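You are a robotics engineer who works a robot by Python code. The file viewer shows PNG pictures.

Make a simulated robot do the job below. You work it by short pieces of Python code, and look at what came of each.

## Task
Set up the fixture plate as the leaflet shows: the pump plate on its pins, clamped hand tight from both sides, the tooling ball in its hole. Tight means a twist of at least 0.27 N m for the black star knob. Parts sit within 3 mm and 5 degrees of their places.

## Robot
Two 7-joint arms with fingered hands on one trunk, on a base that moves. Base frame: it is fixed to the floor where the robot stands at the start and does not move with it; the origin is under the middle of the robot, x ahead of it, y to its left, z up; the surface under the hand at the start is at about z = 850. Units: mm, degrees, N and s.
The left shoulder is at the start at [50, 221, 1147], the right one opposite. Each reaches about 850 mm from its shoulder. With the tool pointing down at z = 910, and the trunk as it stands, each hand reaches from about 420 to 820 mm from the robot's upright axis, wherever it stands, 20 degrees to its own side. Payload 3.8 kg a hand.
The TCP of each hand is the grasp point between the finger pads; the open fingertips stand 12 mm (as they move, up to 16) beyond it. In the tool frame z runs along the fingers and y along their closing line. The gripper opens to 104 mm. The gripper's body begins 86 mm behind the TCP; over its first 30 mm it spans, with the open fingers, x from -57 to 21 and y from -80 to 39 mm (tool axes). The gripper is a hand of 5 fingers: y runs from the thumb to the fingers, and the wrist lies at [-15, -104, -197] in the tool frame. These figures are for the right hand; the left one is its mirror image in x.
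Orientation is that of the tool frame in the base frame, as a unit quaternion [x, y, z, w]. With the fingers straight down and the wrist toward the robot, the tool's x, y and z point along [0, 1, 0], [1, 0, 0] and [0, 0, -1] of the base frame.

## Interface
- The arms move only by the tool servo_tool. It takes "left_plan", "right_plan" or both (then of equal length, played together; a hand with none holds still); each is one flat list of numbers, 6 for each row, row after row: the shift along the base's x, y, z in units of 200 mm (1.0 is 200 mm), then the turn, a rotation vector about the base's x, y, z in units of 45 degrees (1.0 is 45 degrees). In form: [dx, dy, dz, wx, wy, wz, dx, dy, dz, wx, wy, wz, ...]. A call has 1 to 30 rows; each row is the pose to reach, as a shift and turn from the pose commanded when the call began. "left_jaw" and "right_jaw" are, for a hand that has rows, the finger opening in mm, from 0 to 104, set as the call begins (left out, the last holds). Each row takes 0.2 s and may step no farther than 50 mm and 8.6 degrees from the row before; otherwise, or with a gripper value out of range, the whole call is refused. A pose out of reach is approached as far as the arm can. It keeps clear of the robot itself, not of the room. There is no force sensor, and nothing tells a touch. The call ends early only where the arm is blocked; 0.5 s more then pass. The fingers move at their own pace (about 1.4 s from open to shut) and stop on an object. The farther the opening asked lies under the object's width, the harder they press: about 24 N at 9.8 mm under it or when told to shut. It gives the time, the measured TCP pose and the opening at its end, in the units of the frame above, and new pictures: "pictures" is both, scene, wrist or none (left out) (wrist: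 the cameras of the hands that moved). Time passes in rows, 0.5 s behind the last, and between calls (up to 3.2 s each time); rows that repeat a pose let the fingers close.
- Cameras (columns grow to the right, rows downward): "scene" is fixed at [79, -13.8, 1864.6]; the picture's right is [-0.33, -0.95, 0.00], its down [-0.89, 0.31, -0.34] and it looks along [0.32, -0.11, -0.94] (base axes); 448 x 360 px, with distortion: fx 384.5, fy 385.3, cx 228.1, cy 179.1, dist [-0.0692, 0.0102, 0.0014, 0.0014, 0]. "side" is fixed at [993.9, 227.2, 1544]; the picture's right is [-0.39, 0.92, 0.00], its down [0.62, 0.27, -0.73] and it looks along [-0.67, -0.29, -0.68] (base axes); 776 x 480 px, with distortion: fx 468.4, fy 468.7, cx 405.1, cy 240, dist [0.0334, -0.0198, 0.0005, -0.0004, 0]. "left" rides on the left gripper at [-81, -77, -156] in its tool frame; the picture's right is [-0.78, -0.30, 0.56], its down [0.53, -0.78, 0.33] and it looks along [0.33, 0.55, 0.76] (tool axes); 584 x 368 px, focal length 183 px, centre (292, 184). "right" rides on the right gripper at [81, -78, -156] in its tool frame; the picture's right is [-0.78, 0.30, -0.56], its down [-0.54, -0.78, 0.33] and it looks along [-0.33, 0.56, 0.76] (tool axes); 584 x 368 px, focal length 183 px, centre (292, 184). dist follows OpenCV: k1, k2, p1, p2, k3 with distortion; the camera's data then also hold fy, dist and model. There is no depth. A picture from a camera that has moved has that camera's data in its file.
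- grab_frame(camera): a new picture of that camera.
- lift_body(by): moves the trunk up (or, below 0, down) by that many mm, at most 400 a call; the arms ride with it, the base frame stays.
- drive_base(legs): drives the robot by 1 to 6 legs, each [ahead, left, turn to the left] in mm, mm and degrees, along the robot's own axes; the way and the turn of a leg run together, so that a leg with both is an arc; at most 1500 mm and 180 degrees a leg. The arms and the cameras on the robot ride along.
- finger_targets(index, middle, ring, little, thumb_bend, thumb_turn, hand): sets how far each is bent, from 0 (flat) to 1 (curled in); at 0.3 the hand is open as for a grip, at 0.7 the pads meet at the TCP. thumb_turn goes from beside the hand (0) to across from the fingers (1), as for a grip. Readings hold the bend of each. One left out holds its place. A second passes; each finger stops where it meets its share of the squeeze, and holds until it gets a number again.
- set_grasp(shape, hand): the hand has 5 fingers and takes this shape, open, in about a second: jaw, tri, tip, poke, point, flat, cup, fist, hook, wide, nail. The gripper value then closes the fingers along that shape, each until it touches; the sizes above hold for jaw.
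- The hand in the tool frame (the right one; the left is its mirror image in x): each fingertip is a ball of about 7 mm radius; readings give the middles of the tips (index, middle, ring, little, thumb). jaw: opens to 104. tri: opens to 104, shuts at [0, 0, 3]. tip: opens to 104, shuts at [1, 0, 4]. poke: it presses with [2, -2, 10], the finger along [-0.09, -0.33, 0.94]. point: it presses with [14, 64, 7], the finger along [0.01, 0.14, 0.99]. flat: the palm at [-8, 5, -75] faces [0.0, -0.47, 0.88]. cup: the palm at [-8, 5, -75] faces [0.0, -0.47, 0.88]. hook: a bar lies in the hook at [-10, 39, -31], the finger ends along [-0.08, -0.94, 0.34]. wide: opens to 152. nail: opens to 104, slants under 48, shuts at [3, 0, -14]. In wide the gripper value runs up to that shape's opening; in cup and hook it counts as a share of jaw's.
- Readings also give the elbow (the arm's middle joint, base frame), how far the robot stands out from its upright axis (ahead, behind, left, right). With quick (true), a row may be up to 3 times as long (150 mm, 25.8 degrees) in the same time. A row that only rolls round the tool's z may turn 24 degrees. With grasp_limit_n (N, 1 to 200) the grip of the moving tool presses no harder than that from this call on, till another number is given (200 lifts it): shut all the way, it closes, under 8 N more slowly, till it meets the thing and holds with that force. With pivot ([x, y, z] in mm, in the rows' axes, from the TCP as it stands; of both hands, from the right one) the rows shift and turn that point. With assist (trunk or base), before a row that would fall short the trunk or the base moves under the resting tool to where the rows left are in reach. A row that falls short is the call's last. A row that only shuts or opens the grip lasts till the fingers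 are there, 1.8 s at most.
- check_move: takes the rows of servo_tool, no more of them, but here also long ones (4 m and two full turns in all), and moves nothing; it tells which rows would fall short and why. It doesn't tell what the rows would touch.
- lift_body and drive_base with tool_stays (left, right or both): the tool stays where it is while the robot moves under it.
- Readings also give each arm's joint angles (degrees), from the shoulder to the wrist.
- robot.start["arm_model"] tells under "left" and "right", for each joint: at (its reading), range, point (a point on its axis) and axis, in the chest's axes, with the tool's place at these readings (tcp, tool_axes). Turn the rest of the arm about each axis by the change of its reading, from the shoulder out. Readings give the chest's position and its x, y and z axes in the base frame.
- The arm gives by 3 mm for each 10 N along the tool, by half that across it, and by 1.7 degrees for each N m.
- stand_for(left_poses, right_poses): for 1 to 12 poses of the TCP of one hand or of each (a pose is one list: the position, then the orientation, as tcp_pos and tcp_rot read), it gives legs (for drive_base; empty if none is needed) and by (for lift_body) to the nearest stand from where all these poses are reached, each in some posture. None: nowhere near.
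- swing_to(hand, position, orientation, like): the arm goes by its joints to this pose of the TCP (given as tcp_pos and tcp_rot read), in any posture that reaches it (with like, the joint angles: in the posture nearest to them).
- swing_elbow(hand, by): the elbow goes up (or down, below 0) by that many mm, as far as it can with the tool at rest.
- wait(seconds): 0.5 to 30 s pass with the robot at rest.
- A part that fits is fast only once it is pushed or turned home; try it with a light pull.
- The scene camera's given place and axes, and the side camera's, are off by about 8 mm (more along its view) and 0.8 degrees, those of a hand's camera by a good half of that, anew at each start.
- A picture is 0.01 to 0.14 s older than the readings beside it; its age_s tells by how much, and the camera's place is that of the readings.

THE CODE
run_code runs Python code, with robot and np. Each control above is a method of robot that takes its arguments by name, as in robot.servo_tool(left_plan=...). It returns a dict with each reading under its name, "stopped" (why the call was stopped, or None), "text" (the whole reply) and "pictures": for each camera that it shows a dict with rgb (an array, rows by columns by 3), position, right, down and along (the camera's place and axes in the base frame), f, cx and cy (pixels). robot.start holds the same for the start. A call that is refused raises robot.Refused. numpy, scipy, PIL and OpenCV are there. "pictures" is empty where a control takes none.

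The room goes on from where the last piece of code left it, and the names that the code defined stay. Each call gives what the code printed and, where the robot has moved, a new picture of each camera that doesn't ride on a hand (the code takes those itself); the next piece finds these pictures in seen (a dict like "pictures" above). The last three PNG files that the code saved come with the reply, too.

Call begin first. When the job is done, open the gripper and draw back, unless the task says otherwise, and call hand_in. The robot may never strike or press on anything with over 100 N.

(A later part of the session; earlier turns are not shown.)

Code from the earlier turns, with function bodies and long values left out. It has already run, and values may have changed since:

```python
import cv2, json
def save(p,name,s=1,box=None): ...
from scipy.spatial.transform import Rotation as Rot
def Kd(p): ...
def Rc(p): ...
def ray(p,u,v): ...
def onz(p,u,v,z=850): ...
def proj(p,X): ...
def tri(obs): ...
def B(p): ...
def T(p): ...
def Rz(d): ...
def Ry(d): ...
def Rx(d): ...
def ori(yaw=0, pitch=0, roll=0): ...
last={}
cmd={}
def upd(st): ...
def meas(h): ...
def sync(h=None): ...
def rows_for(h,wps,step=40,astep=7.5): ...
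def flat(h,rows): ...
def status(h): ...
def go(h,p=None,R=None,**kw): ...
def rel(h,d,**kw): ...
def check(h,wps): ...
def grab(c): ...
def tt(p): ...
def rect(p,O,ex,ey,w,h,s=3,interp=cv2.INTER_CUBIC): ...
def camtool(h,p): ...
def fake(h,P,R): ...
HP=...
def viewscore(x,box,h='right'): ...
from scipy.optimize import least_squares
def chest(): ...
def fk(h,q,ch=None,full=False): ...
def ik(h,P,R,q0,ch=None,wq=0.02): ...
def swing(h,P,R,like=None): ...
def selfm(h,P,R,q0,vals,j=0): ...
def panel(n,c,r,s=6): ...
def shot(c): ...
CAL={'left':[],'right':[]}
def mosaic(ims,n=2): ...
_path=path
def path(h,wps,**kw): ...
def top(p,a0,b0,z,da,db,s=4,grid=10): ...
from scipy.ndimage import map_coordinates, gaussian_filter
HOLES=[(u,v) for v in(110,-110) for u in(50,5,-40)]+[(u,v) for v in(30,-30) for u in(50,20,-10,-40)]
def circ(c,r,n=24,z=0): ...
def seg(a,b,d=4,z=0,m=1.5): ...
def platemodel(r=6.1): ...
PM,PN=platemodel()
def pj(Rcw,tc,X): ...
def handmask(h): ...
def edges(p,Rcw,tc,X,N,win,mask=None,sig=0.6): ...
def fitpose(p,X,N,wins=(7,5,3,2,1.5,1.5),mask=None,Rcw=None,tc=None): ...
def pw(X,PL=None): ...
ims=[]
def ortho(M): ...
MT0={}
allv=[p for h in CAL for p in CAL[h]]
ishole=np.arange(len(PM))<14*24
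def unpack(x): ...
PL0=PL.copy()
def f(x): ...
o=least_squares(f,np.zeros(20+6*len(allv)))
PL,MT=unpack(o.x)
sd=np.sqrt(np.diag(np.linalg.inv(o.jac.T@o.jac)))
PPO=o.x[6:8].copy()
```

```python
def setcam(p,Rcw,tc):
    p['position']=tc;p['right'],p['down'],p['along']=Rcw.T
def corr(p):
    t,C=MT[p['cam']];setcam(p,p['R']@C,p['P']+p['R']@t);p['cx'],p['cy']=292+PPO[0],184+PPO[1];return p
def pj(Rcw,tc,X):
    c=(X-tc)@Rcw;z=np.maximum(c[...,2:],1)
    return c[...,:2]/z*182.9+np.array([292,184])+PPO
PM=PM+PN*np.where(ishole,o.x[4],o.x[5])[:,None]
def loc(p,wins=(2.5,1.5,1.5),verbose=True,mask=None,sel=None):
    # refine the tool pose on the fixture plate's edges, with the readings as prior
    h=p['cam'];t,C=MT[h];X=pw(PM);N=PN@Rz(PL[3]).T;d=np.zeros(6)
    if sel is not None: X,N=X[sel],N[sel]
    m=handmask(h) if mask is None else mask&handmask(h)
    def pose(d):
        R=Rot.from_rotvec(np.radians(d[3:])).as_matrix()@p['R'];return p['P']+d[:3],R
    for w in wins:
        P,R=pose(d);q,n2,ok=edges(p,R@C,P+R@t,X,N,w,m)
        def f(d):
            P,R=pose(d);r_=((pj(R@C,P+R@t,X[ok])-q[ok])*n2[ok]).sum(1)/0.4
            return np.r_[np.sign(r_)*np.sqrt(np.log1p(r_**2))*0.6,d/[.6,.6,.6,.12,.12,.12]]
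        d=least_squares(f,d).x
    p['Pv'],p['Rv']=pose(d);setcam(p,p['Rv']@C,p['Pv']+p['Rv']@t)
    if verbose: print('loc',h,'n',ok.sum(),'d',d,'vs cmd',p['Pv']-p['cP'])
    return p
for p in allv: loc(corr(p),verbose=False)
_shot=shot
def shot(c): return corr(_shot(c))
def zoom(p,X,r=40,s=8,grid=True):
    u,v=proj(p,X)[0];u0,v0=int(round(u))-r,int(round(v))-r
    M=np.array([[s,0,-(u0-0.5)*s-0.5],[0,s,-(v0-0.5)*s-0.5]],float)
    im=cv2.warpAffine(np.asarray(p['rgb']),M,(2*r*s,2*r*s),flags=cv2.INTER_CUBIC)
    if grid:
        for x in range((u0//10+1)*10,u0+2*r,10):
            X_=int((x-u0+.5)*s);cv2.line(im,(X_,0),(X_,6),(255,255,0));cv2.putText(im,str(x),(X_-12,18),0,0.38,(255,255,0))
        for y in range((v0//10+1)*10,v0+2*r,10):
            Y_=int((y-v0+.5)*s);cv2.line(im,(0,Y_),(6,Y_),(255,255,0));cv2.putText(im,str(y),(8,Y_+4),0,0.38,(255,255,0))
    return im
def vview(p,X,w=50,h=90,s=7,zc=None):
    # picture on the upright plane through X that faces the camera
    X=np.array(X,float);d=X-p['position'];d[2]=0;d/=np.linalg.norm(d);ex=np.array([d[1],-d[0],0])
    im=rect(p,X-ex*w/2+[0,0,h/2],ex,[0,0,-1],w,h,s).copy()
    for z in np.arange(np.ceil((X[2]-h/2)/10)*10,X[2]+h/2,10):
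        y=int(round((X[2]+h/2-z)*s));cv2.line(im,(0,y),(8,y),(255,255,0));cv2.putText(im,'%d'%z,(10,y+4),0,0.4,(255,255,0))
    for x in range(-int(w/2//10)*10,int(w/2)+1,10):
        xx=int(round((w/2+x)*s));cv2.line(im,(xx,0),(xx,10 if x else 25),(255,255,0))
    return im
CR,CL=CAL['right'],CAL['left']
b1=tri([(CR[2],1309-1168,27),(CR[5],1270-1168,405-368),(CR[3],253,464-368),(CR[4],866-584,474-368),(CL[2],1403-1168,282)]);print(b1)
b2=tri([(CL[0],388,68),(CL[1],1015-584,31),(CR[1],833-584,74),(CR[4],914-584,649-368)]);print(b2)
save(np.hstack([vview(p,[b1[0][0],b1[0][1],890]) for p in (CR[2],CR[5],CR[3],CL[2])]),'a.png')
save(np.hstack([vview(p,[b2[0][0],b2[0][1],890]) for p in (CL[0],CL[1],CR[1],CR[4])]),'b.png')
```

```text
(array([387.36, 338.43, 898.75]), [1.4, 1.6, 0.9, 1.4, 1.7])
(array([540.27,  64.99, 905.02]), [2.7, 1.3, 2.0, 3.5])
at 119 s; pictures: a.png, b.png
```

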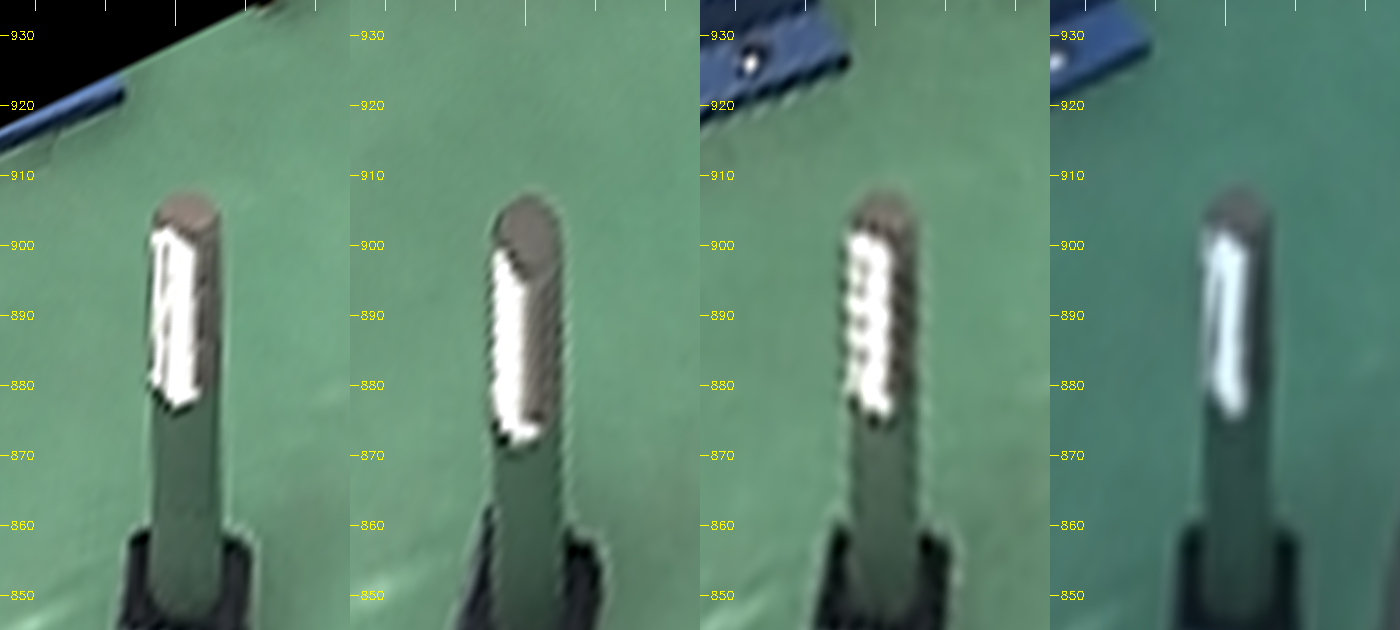

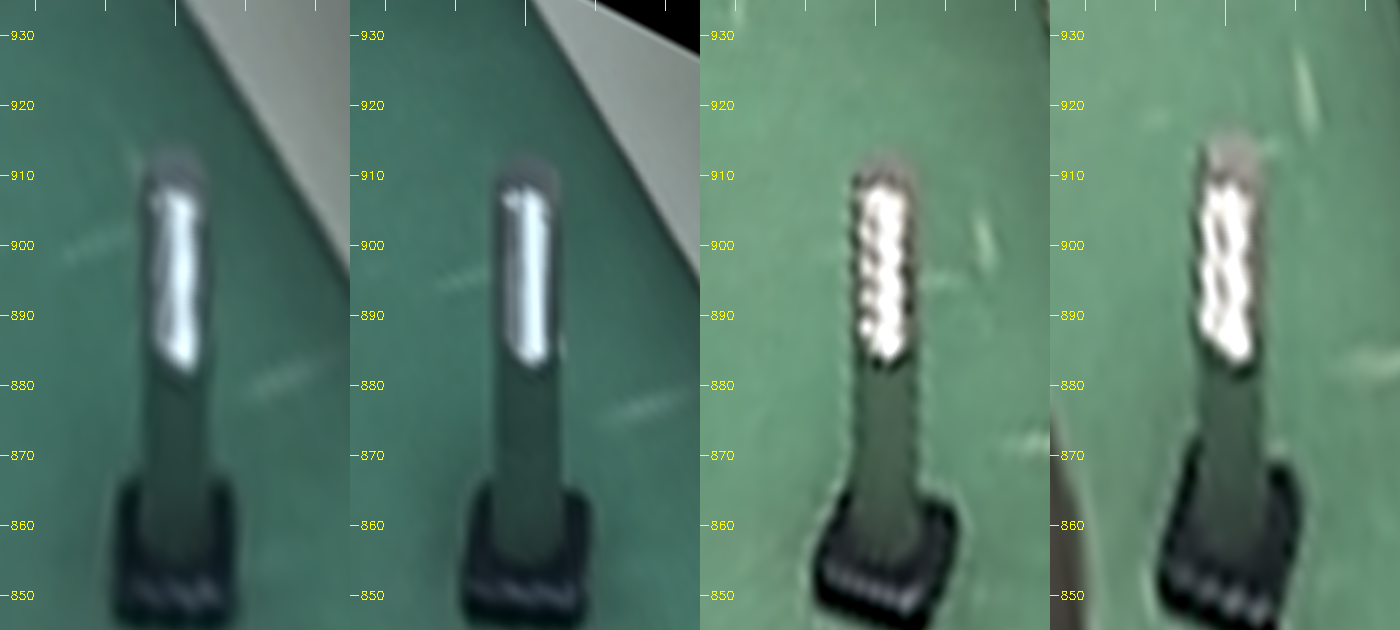

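```python
def hp(im): 
    g=im.astype(float).mean(2);return gaussian_filter(g,1.5)-gaussian_filter(g,8)
for (a,b,da,db,vs) in [(470,140,120,110,[CR[0],CR[2],CR[5],CL[0],CL[1],CR[6]]),(290,350,110,90,[CR[3],CR[6],CR[4]])]:
    out=[]
    for z in np.arange(844,864,2):
        I=[hp(top(p,a,b,z,da,db,2,0))[16:-16,16:-16].ravel() for p in vs];I=[np.clip(x,-6,6) for x in I];C=np.corrcoef(I);out.append((C.sum()-len(I))/len(I)/(len(I)-1))
    print(np.arange(844,864,2),np.array(out))
save(mosaic([top(p,430,290,856,140,180,4) for p in (CR[2],CR[5],CR[3],CR[6])],2),'a.png')
```

```text
[844 846 848 850 852 854 856 858 860 862] [0.42 0.54 0.65 0.7  0.66 0.56 0.42 0.29 0.18 0.1 ]
[844 846 848 850 852 854 856 858 860 862] [0.78 0.86 0.92 0.94 0.91 0.85 0.76 0.65 0.52 0.4 ]
at 119 s; pictures: a.png
```

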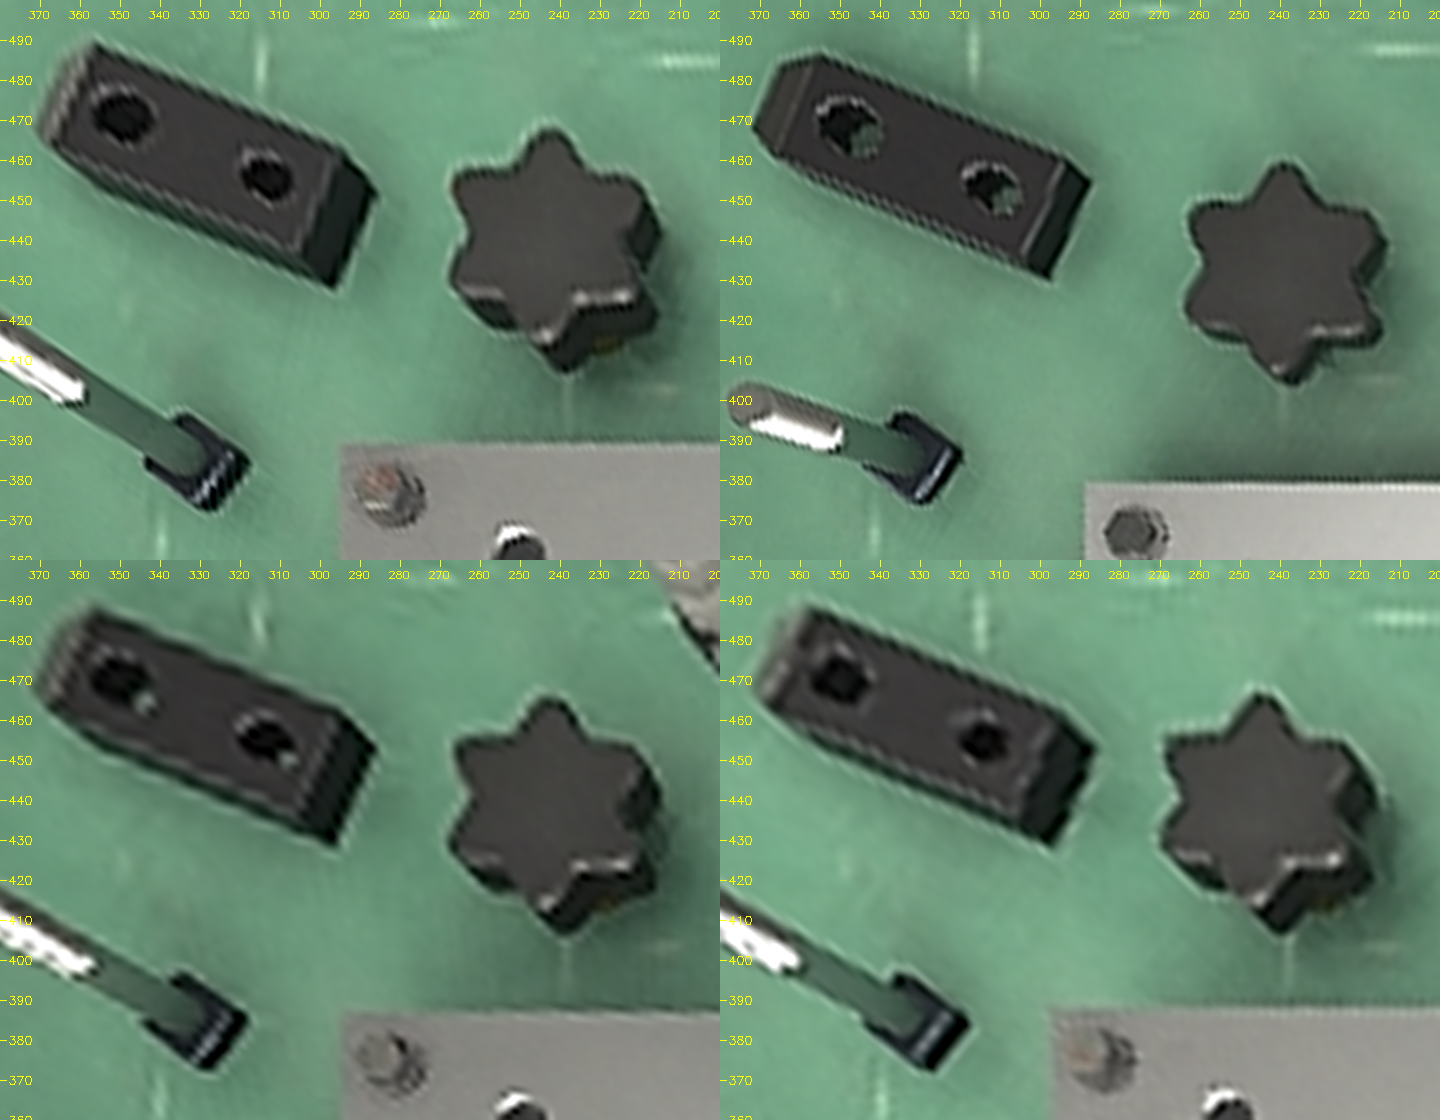

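```python
def ring(c,r,z,n=40): 
    t=np.linspace(0,2*np.pi,n+1);return np.c_[c[0]+r*np.cos(t),c[1]+r*np.sin(t),np.full(n+1,z)]
def poly(c,yaw,pts,z):
    q=np.array([[x,y,0] for x,y in list(pts)+[pts[0]]],float)@Rz(yaw).T;return q+[c[0],c[1],z]
def sq(a,b=None): b=b or a;return [(a/2,b/2),(a/2,-b/2),(-a/2,-b/2),(-a/2,b/2)]
def cyl(p,c,r,z0,z1):
    d=np.array(c[:2])-p['position'][:2];d/=np.linalg.norm(d);e=np.array([d[1],-d[0]])*r
    return [ring(c,r,z0),ring(c,r,z1)]+[np.array([[*(c[:2]+s*e),z0],[*(c[:2]+s*e),z1]]) for s in(1,-1)]
def over(p,X,lines,r=40,s=8,col=(255,0,0),gam=1.0):
    im=zoom(p,X,r,s);u,v=proj(p,X)[0];u0,v0=int(round(u))-r,int(round(v))-r
    if gam!=1: im=(255*(im/255.)**gam).astype('u1')
    im=np.ascontiguousarray(im)
    for L in (lines(p) if callable(lines) else lines):
        q=(proj(p,L)-[u0-0.5,v0-0.5])*s-0.5
        cv2.polylines(im,[np.round(q*16).astype('i4')],False,col,1,cv2.LINE_AA,4)
    return im
SL=[(11.5,6),(11.5,-6),(-37,-6),(-42,-12),(-67,-12),(-67,12),(-42,12),(-37,6)]
def slot(v,dz=0): return pw(poly((0,v),0,SL,dz))
save(mosaic([over(p,pw([-30,v,0]),[slot(v),slot(v,-14)],r=62,s=5) for p,v in [(CR[2],72),(CR[3],-72),(CR[7],-72),(CL[3],72),(CL[2],-72),(CL[7],72)]],3),'a.png')
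def boltm(c,yaw,z0=850,H=60): return lambda p: cyl(p,np.array(c),5,z0+6,z0+H)+[poly(c,yaw,sq(17),z0),poly(c,yaw,sq(17),z0+6)]
bolt1=np.array([385.5,331.5])
save(mosaic([over(p,[*bolt1,880],boltm(bolt1,-38),r=32,s=8,gam=0.7) for p in (CR[2],CR[5],CR[3],CR[6],CR[4],CL[2])],3),'b.png')
```

```text
at 119 s; pictures: a.png, b.png
```

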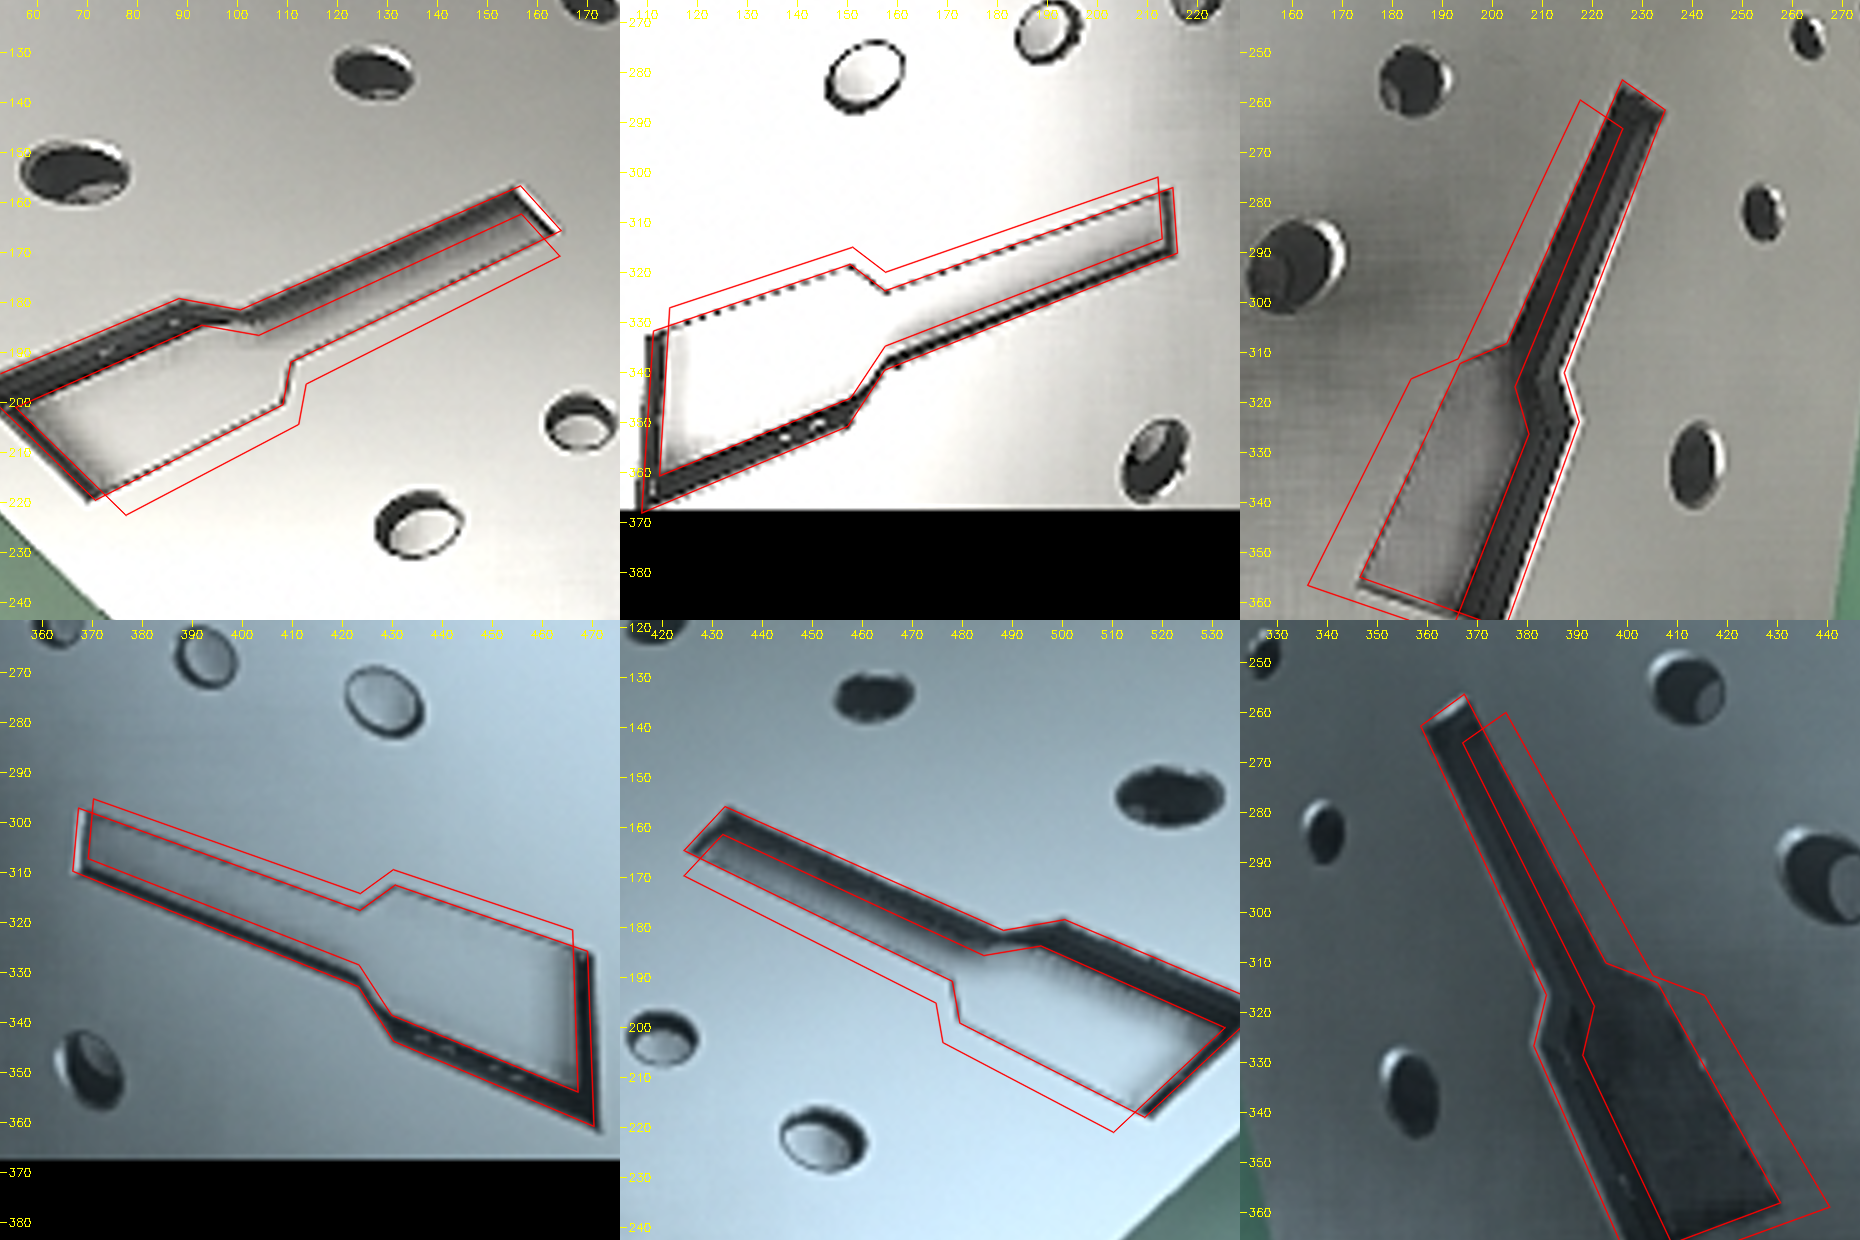

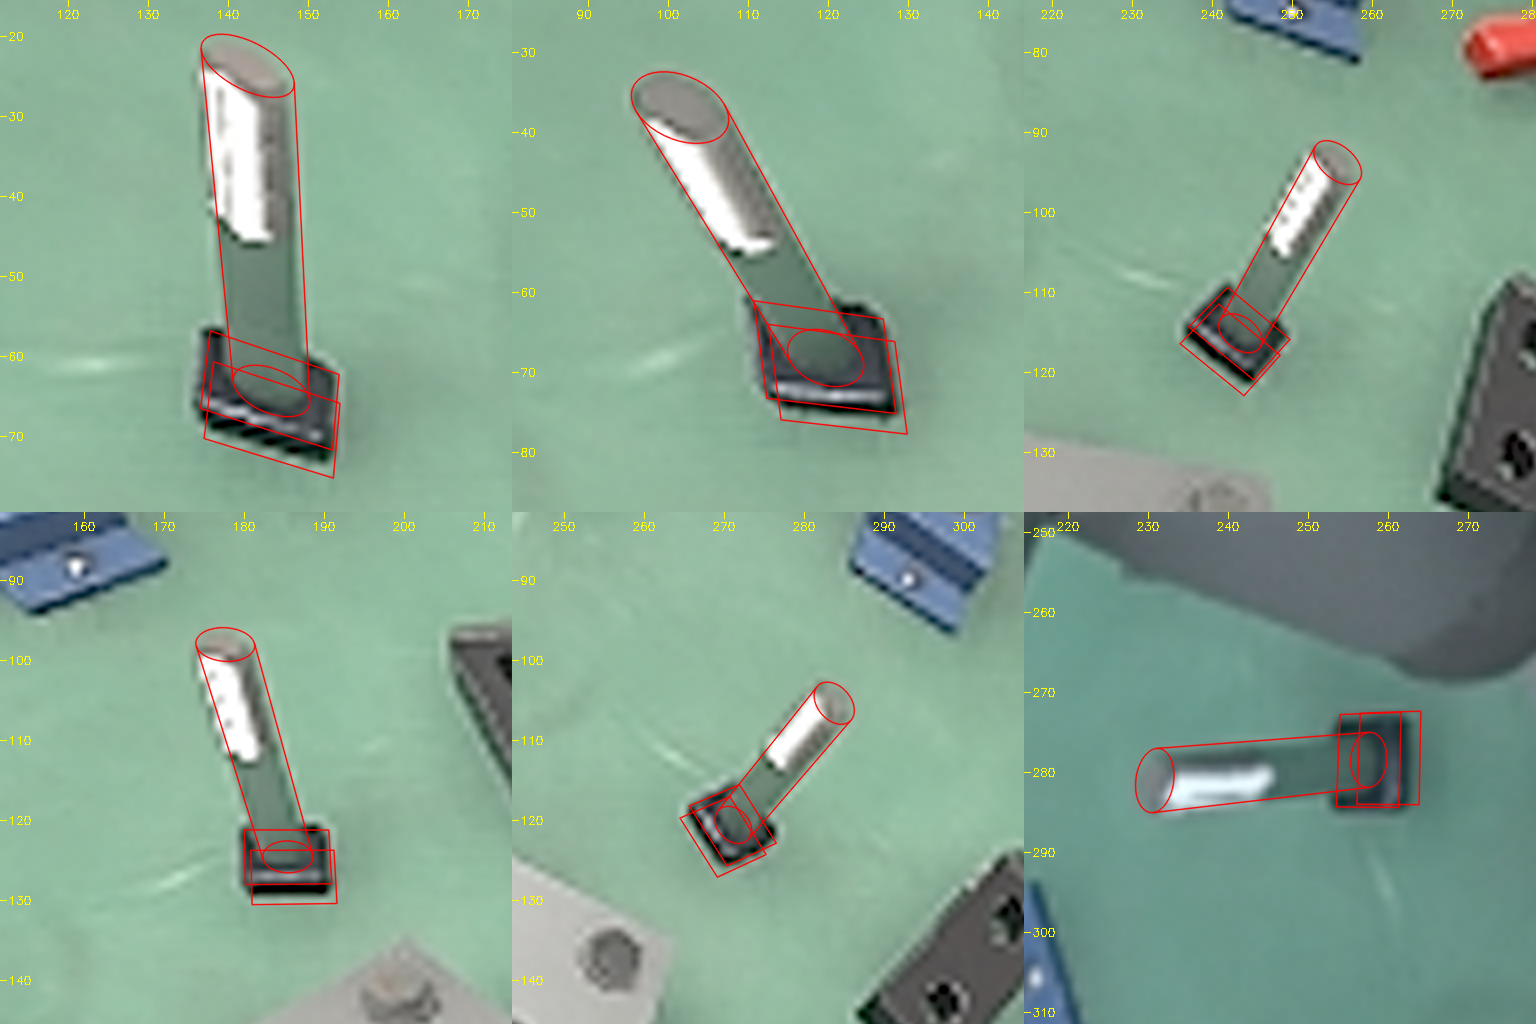

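```python
_p2=_path
def path(h,wps,**kw):
    st=_p2(h,wps,**kw)
    p,R=meas(h);pc,Rc_=cmd[h]
    extra=[x for x in st['text'].split('\n') if not x.startswith(('clock','left','right','trunk','robot x','stands','chest'))]
    if extra: print('NOTE',extra)
    if np.linalg.norm(p-pc)>4.5 or np.degrees(Rot.from_matrix(R@Rc_.T).magnitude())>1.5: print('!! large error',p-pc)
    return st
def grip(h,j,n=1,**kw):
    st=go(h,jaw=j,hold=n-1,quiet=True,**kw);print(h,'jaw',j,'open',last[h+'_opening'],'tips',last[h+'_fingertips'],last[h+'_bend']);return st
go('left',[330,200,1000],ori(0))
go('right',[330,-40,930],ori(35,0))
ims=[]
for sh in('tri','tip','jaw'):
    upd(robot.set_grasp(shape=sh,hand='left'))
    for j in(56,28,10,0):
        grip('left',j,2)
        if j in(28,10):
            p=shot('right');ims.append(zoom(p,cmd['left'][0]+[0,0,25],r=60,s=4))
save(mosaic(ims,3),'a.png');save(p,'b.png',2)
```

```text
left t=120 pos [ 332.04  199.59 1002.1 ] err [ 2.04 -0.41  2.1 ] rot err [-0.16 -0.02 -0.28] open 28.5 q [61.4, 47.4, -37.6, 114.0, 47.4, -94.1, 42.6]
right t=122 pos [331.02 -40.72 931.1 ] err [ 1.02 -0.72  1.1 ] rot err [ 0.29  0.14 -0.03] open 26.2 q [110.2, 39.5, -107.0, 104.3, 74.6, -47.3, 38.6]
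left jaw 56 open 56.1 tips [[-8.2, 34.9, 4.5], [9.7, 35.0, 3.8], [24.9, -6.4, -55.2], [35.7, -8.4, -61.5], [0.3, -36.5, 2.8]] [0.48, 0.48, 0.95, 0.96, 0.49, 1.0]
left jaw 28 open 26.7 tips [[-9.3, 21.3, 3.5], [9.3, 19.2, 4.0], [24.9, -6.4, -55.2], [35.7, -8.4, -61.5], [0.3, -21.4, 2.4]] [0.59, 0.6, 0.95, 0.96, 0.6, 1.0]
left jaw 10 open 8.9 tips [[-9.1, 10.9, 4.3], [8.8, 11.0, 3.3], [24.9, -7.0, -55.9], [35.7, -8.4, -61.5], [0.4, -12.1, 3.1]] [0.68, 0.67, 0.95, 0.96, 0.67, 1.0]
left jaw 0 open 0.0 tips [[-8.8, 4.6, 3.4], [10.7, 3.2, 1.8], [25.2, -6.7, -60.5], [36.7, -7.3, -66.2], [-0.1, 1.5, 0.2]] [0.7, 0.72, 0.98, 0.99, 0.7, 1.0]
left jaw 56 open 55.4 tips [[0.0, 35.3, 4.5], [9.6, -3.6, -47.5], [24.5, -7.8, -55.3], [36.5, -8.0, -61.2], [0.5, -35.8, 2.9]] [0.48, 0.93, 0.95, 0.96, 0.49, 1.0]
left jaw 28 open 29.1 tips [[-0.2, 20.5, 4.6], [8.7, -4.0, -46.3], [24.5, -7.8, -55.3], [36.5, -8.0, -61.2], [0.2, -21.2, 2.9]] [0.59, 0.93, 0.95, 0.96, 0.59, 1.0]
left jaw 10 open 8.4 tips [[-0.9, 12.7, 4.0], [8.7, -4.0, -46.3], [24.5, -7.8, -55.3], [36.4, -8.4, -61.8], [0.2, -13.5, 3.2]] [0.66, 0.93, 0.95, 0.96, 0.67, 1.0]
left jaw 0 open 0.0 tips [[-2.2, 4.8, 5.3], [9.3, -4.6, -50.6], [25.3, -7.3, -58.1], [35.6, -7.9, -64.0], [0.9, -5.1, 2.5]] [0.67, 0.95, 0.97, 0.98, 0.7, 1.0]
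left jaw 56 open 55.3 tips [[-5.8, 35.0, 4.1], [11.0, 35.2, 3.4], [27.5, 36.5, -0.3], [42.1, 35.3, -10.0], [-0.3, -36.3, 3.6]] [0.49, 0.48, 0.49, 0.49, 0.49, 1.0]
left jaw 28 open 29.5 tips [[-6.3, 20.9, 4.3], [10.8, 20.9, 3.9], [26.9, 22.9, -0.1], [43.4, 22.4, -11.6], [0.0, -22.6, 3.4]] [0.6, 0.59, 0.59, 0.59, 0.59, 1.0]
left jaw 10 open 10.9 tips [[-5.6, 10.9, 4.4], [10.9, 11.7, 3.7], [27.1, 12.9, 0.4], [43.8, 15.4, -11.9], [-0.3, -9.1, 1.4]] [0.68, 0.67, 0.66, 0.66, 0.65, 1.0]
left jaw 0 open 0.0 tips [[-7.4, 4.3, 3.9], [9.6, 4.0, 2.7], [27.1, 3.4, -0.4], [43.1, 6.5, -12.2], [0.5, -0.1, 0.9]] [0.7, 0.71, 0.71, 0.71, 0.71, 1.0]
at 144 s; pictures: scene, side, a.png, b.png
```

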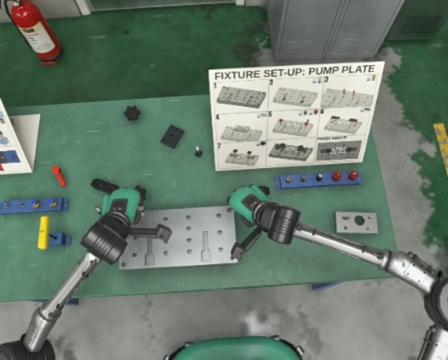

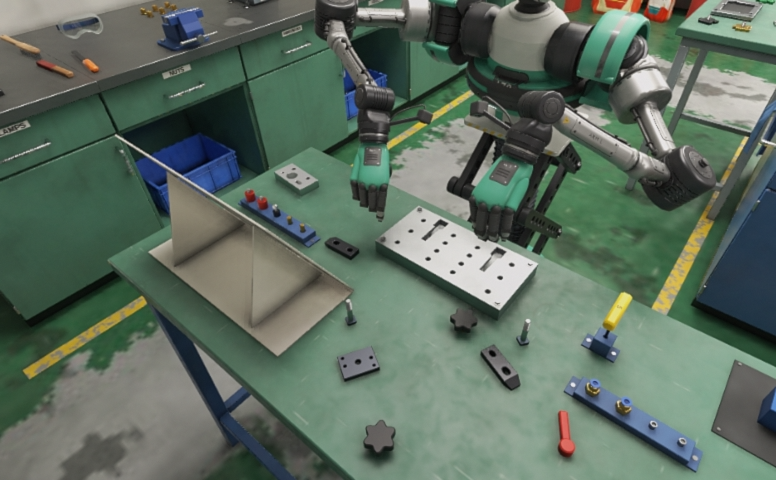

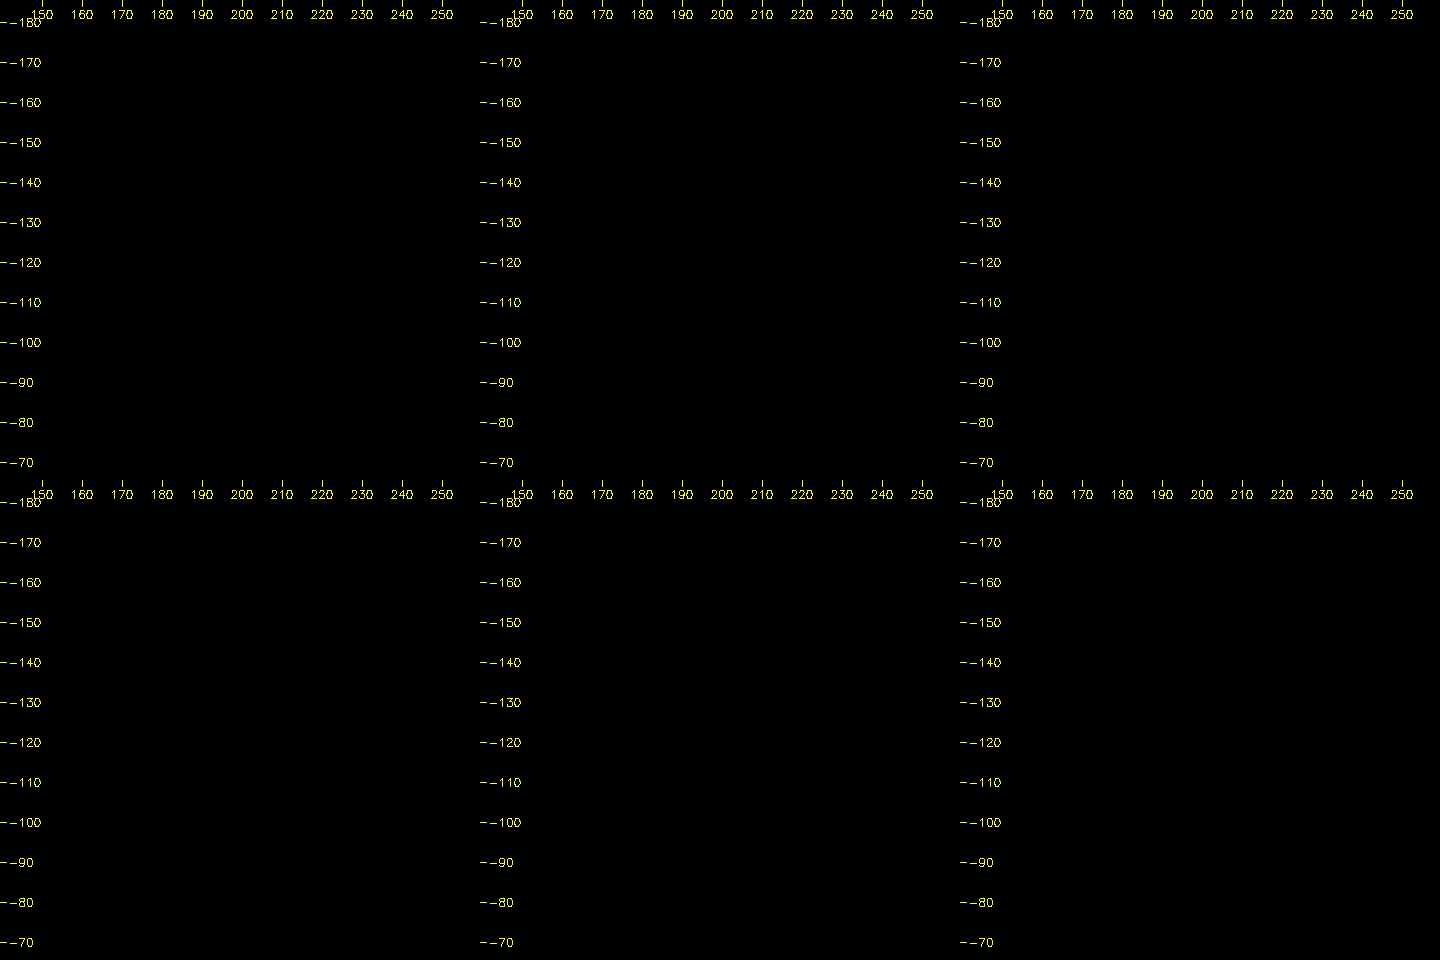

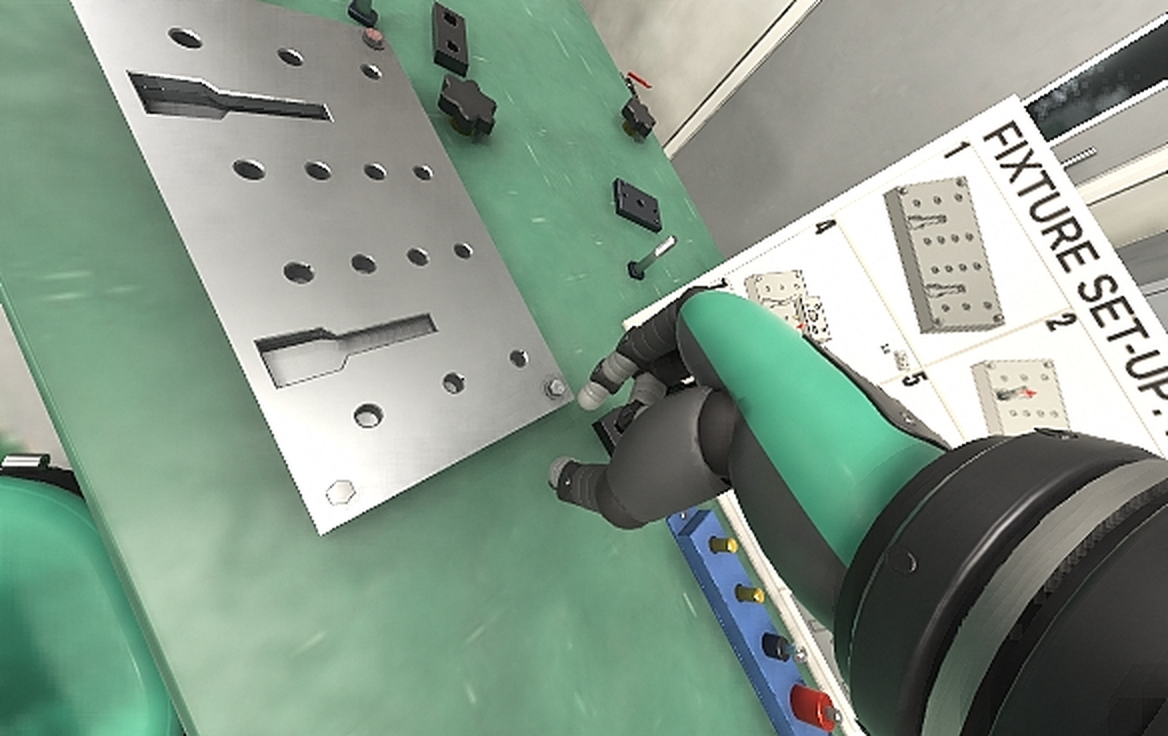

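```python
def fake(h,P,R):
    t,C=MT[h];W=R@C;P=np.array(P,float)
    return dict(position=P+R@t,right=W[:,0],down=W[:,1],along=W[:,2],f=182.9,cx=292.,cy=184.)
for P,o_ in [([390,70,935],(30,25,25)),([390,70,935],(20,15,35)),([390,70,930],(10,10,40)),([370,70,930],(0,0,45))]:
    p=fake('right',P,ori(*o_));print(p['position'],proj(p,[[330,200,940],[330,200,980]]),check('right',[(P,ori(*o_))])[:60],(np.array(P)+HP@ori(*o_).T)[:,2].min())
```

```text
[ 263.51    3.42 1057.39] [[171.37 158.56]
 [168.96 122.23]] every row is in reach
right fingertips at the last pose, as  890.8085615390332
[ 286.48    6.53 1078.76] [[162.59 183.91]
 [146.84 151.49]] every row is in reach
right fingertips at the last pose, as  889.4075366477741
[ 292.84   13.33 1080.87] [[151.14 205.13]
 [125.78 175.45]] every row is in reach
right fingertips at the last pose, as  884.2550059108693
[ 292.27   16.67 1092.87] [[164.28 219.71]
 [133.29 199.08]] every row is in reach
right fingertips at the last pose, as  888.9878066911803
at 144 s; pictures: scene, side
```

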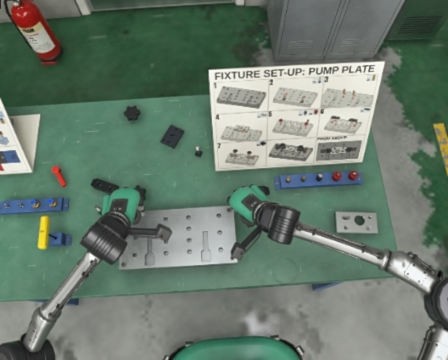

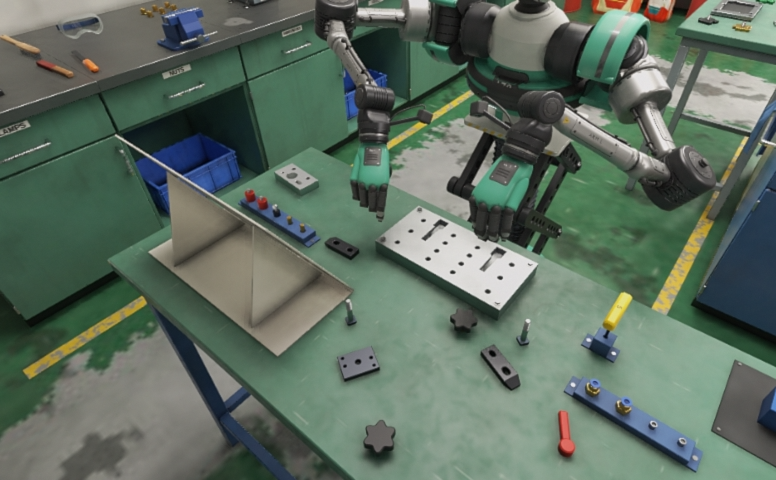

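```python
path('right',[([350,20,970],ori(30,10,10)),([390,70,950],ori(30,28,22))],jaw=0)
upd(robot.set_grasp(shape='tri',hand='left'))
go('left',[345,200,985],ori(0),jaw=28,hold=2)
p=shot('right');ims=[zoom(p,cmd['left'][0]+[0,0,25],r=60,s=6)]
grip('left',12,2)
p=shot('right');ims.append(zoom(p,cmd['left'][0]+[0,0,25],r=60,s=6))
pl=shot('left');ims.append(zoom(pl,cmd['left'][0]+[0,0,10],r=60,s=6))
save(mosaic(ims,2),'a.png');save(p,'b.png',2)
```

```text
right t=145 pos [391.85  71.1  949.6 ] err [ 1.85  1.1  -0.4 ] rot err [ 0.06  0.17 -0.17] open 0.1 q [89.4, 33.9, -93.6, 93.6, 44.3, -17.8, 61.9]
left t=148 pos [345.12 198.45 985.5 ] err [ 0.12 -1.55  0.5 ] rot err [-0.16 -0.02 -0.28] open 28.5 q [60.8, 46.2, -38.8, 110.9, 45.6, -91.4, 41.4]
left jaw 12 open 12.4 tips [[-9.6, 14.1, 4.0], [9.1, 13.0, 3.7], [24.7, -6.7, -55.0], [35.6, -7.7, -62.0], [0.2, -13.9, 2.7]] [0.65, 0.65, 0.95, 0.96, 0.65, 1.0]
at 149 s; pictures: scene, side, a.png, b.png
```

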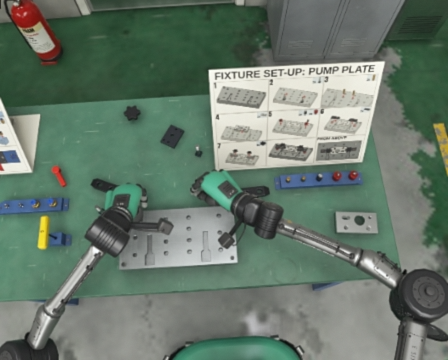

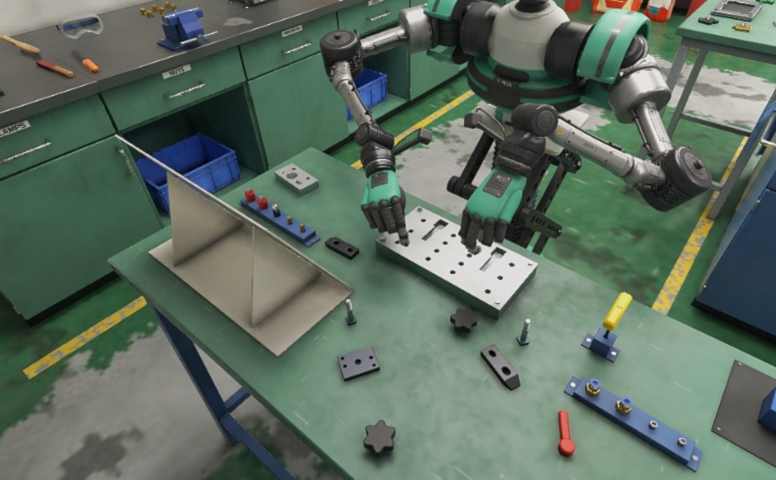

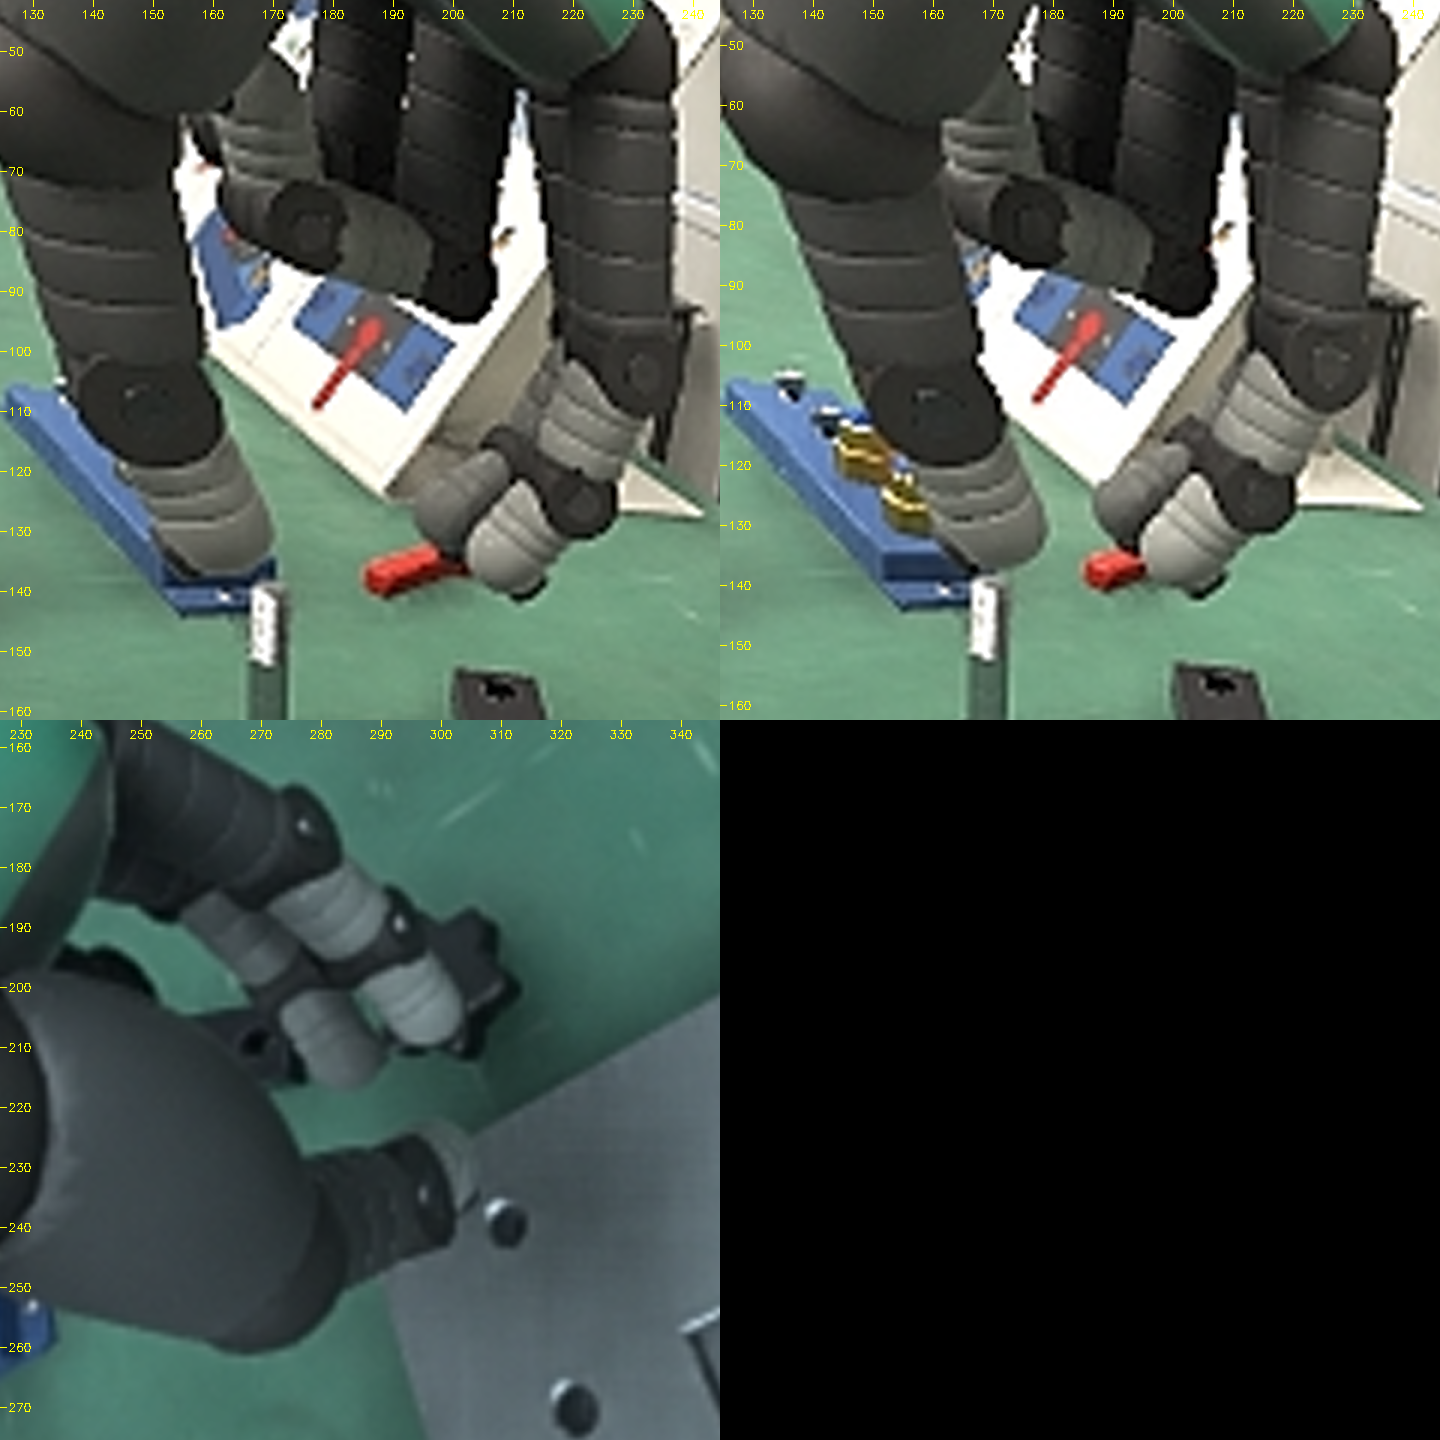

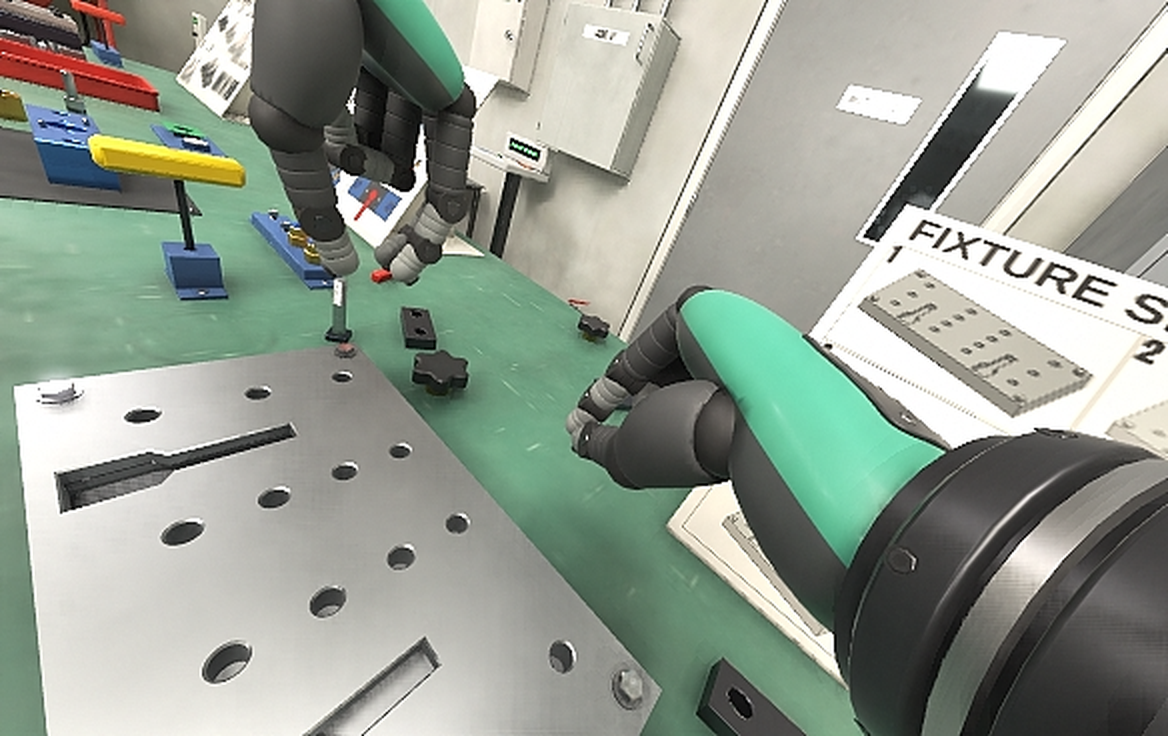

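```python
for p in CL: print(p['Pv']-p['cP'],p['Pv']-p['P'])
go('right',[370,30,960],ori(30,28,22))
Rg=ori(-38);yv=Rg[:,1]
Pg=np.array([385.5,331.8,0])-yv*2.2
go('left',[Pg[0],Pg[1],945],Rg,jaw=26,hold=3)
p=loc(shot('left'))
for d in ([1,0,0],[1,0,0],[-1,0,0],[-1,0,0],[0,1,0],[0,-1,0]):
    rel('left',d,hold=1,quiet=True);p=loc(shot('left'));print('   ',d,p['Pv'],p['P'])
save(p,'a.png',2)
```

```text
[ 0.72 -1.12 -0.2 ] [ 1.02 -1.12 -0.5 ]
[ 1.81 -1.17  0.07] [-0.16  0.62  0.57]
[ 0.32 -0.93 -0.9 ] [-0.03  0.49  0.2 ]
[ 0.37 -1.74 -0.5 ] [ 0.62 -0.85  0.1 ]
[ 1.25 -0.71 -0.29] [0.03 0.19 0.21]
[ 1.32  0.07 -0.01] [-0.76  0.06  0.19]
[ 0.76 -0.51 -0.34] [-0.2   0.33 -0.04]
[ 2.83 -0.98 -1.74] [ 0.02  0.   -0.74]
right t=150 pos [370.43  29.36 960.5 ] err [ 0.43 -0.64  0.5 ] rot err [ 0.06 -0.21 -0.19] open 0.1 q [92.0, 42.7, -96.0, 101.8, 44.5, -16.6, 62.9]
left t=152 pos [382.65 331.41 945.8 ] err [-1.12 -1.74  0.8 ] rot err [-0.06 -0.32 -0.25] open 26.2 q [56.4, 53.7, -29.9, 82.7, 78.6, -75.4, -25.8]
loc left n 413 d [ 0.13  0.22 -0.42 -0.03 -0.08  0.13] vs cmd [-0.99 -1.52  0.38]
loc left n 413 d [-0.34  0.45  0.64  0.04  0.03  0.08] vs cmd [-0.52 -1.17 -0.46]
    [1, 0, 0] [384.24 331.98 944.54] [384.59 331.53 943.9 ]
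loc left n 405 d [ 0.47 -0.42 -0.2   0.07 -0.05  0.1 ] vs cmd [-0.27 -0.98 -0.8 ]
    [1, 0, 0] [385.49 332.17 944.2 ] [385.02 332.59 944.4 ]
loc left n 410 d [ 0.27  0.12 -0.14  0.06 -0.07  0.06] vs cmd [ 0.05 -0.99 -0.24]
    [-1, 0, 0] [384.82 332.16 944.76] [384.55 332.04 944.9 ]
loc left n 416 d [-0.51  0.52 -0.45  0.1  -0.03  0.04] vs cmd [-0.03 -0.98  0.05]
    [-1, 0, 0] [383.74 332.17 945.05] [384.25 331.65 945.5 ]
loc left n 411 d [ 0.29  1.14  0.04  0.07 -0.04  0.06] vs cmd [-0.46 -0.67 -0.16]
    [0, 1, 0] [383.31 333.48 944.84] [383.02 332.34 944.8 ]
loc left n 411 d [-1.01  0.22  0.69  0.02  0.02  0.04] vs cmd [-0.34 -0.5  -0.71]
    [0, -1, 0] [383.43 332.65 944.29] [384.44 332.43 943.6 ]
at 156 s; pictures: scene, side, a.png
```

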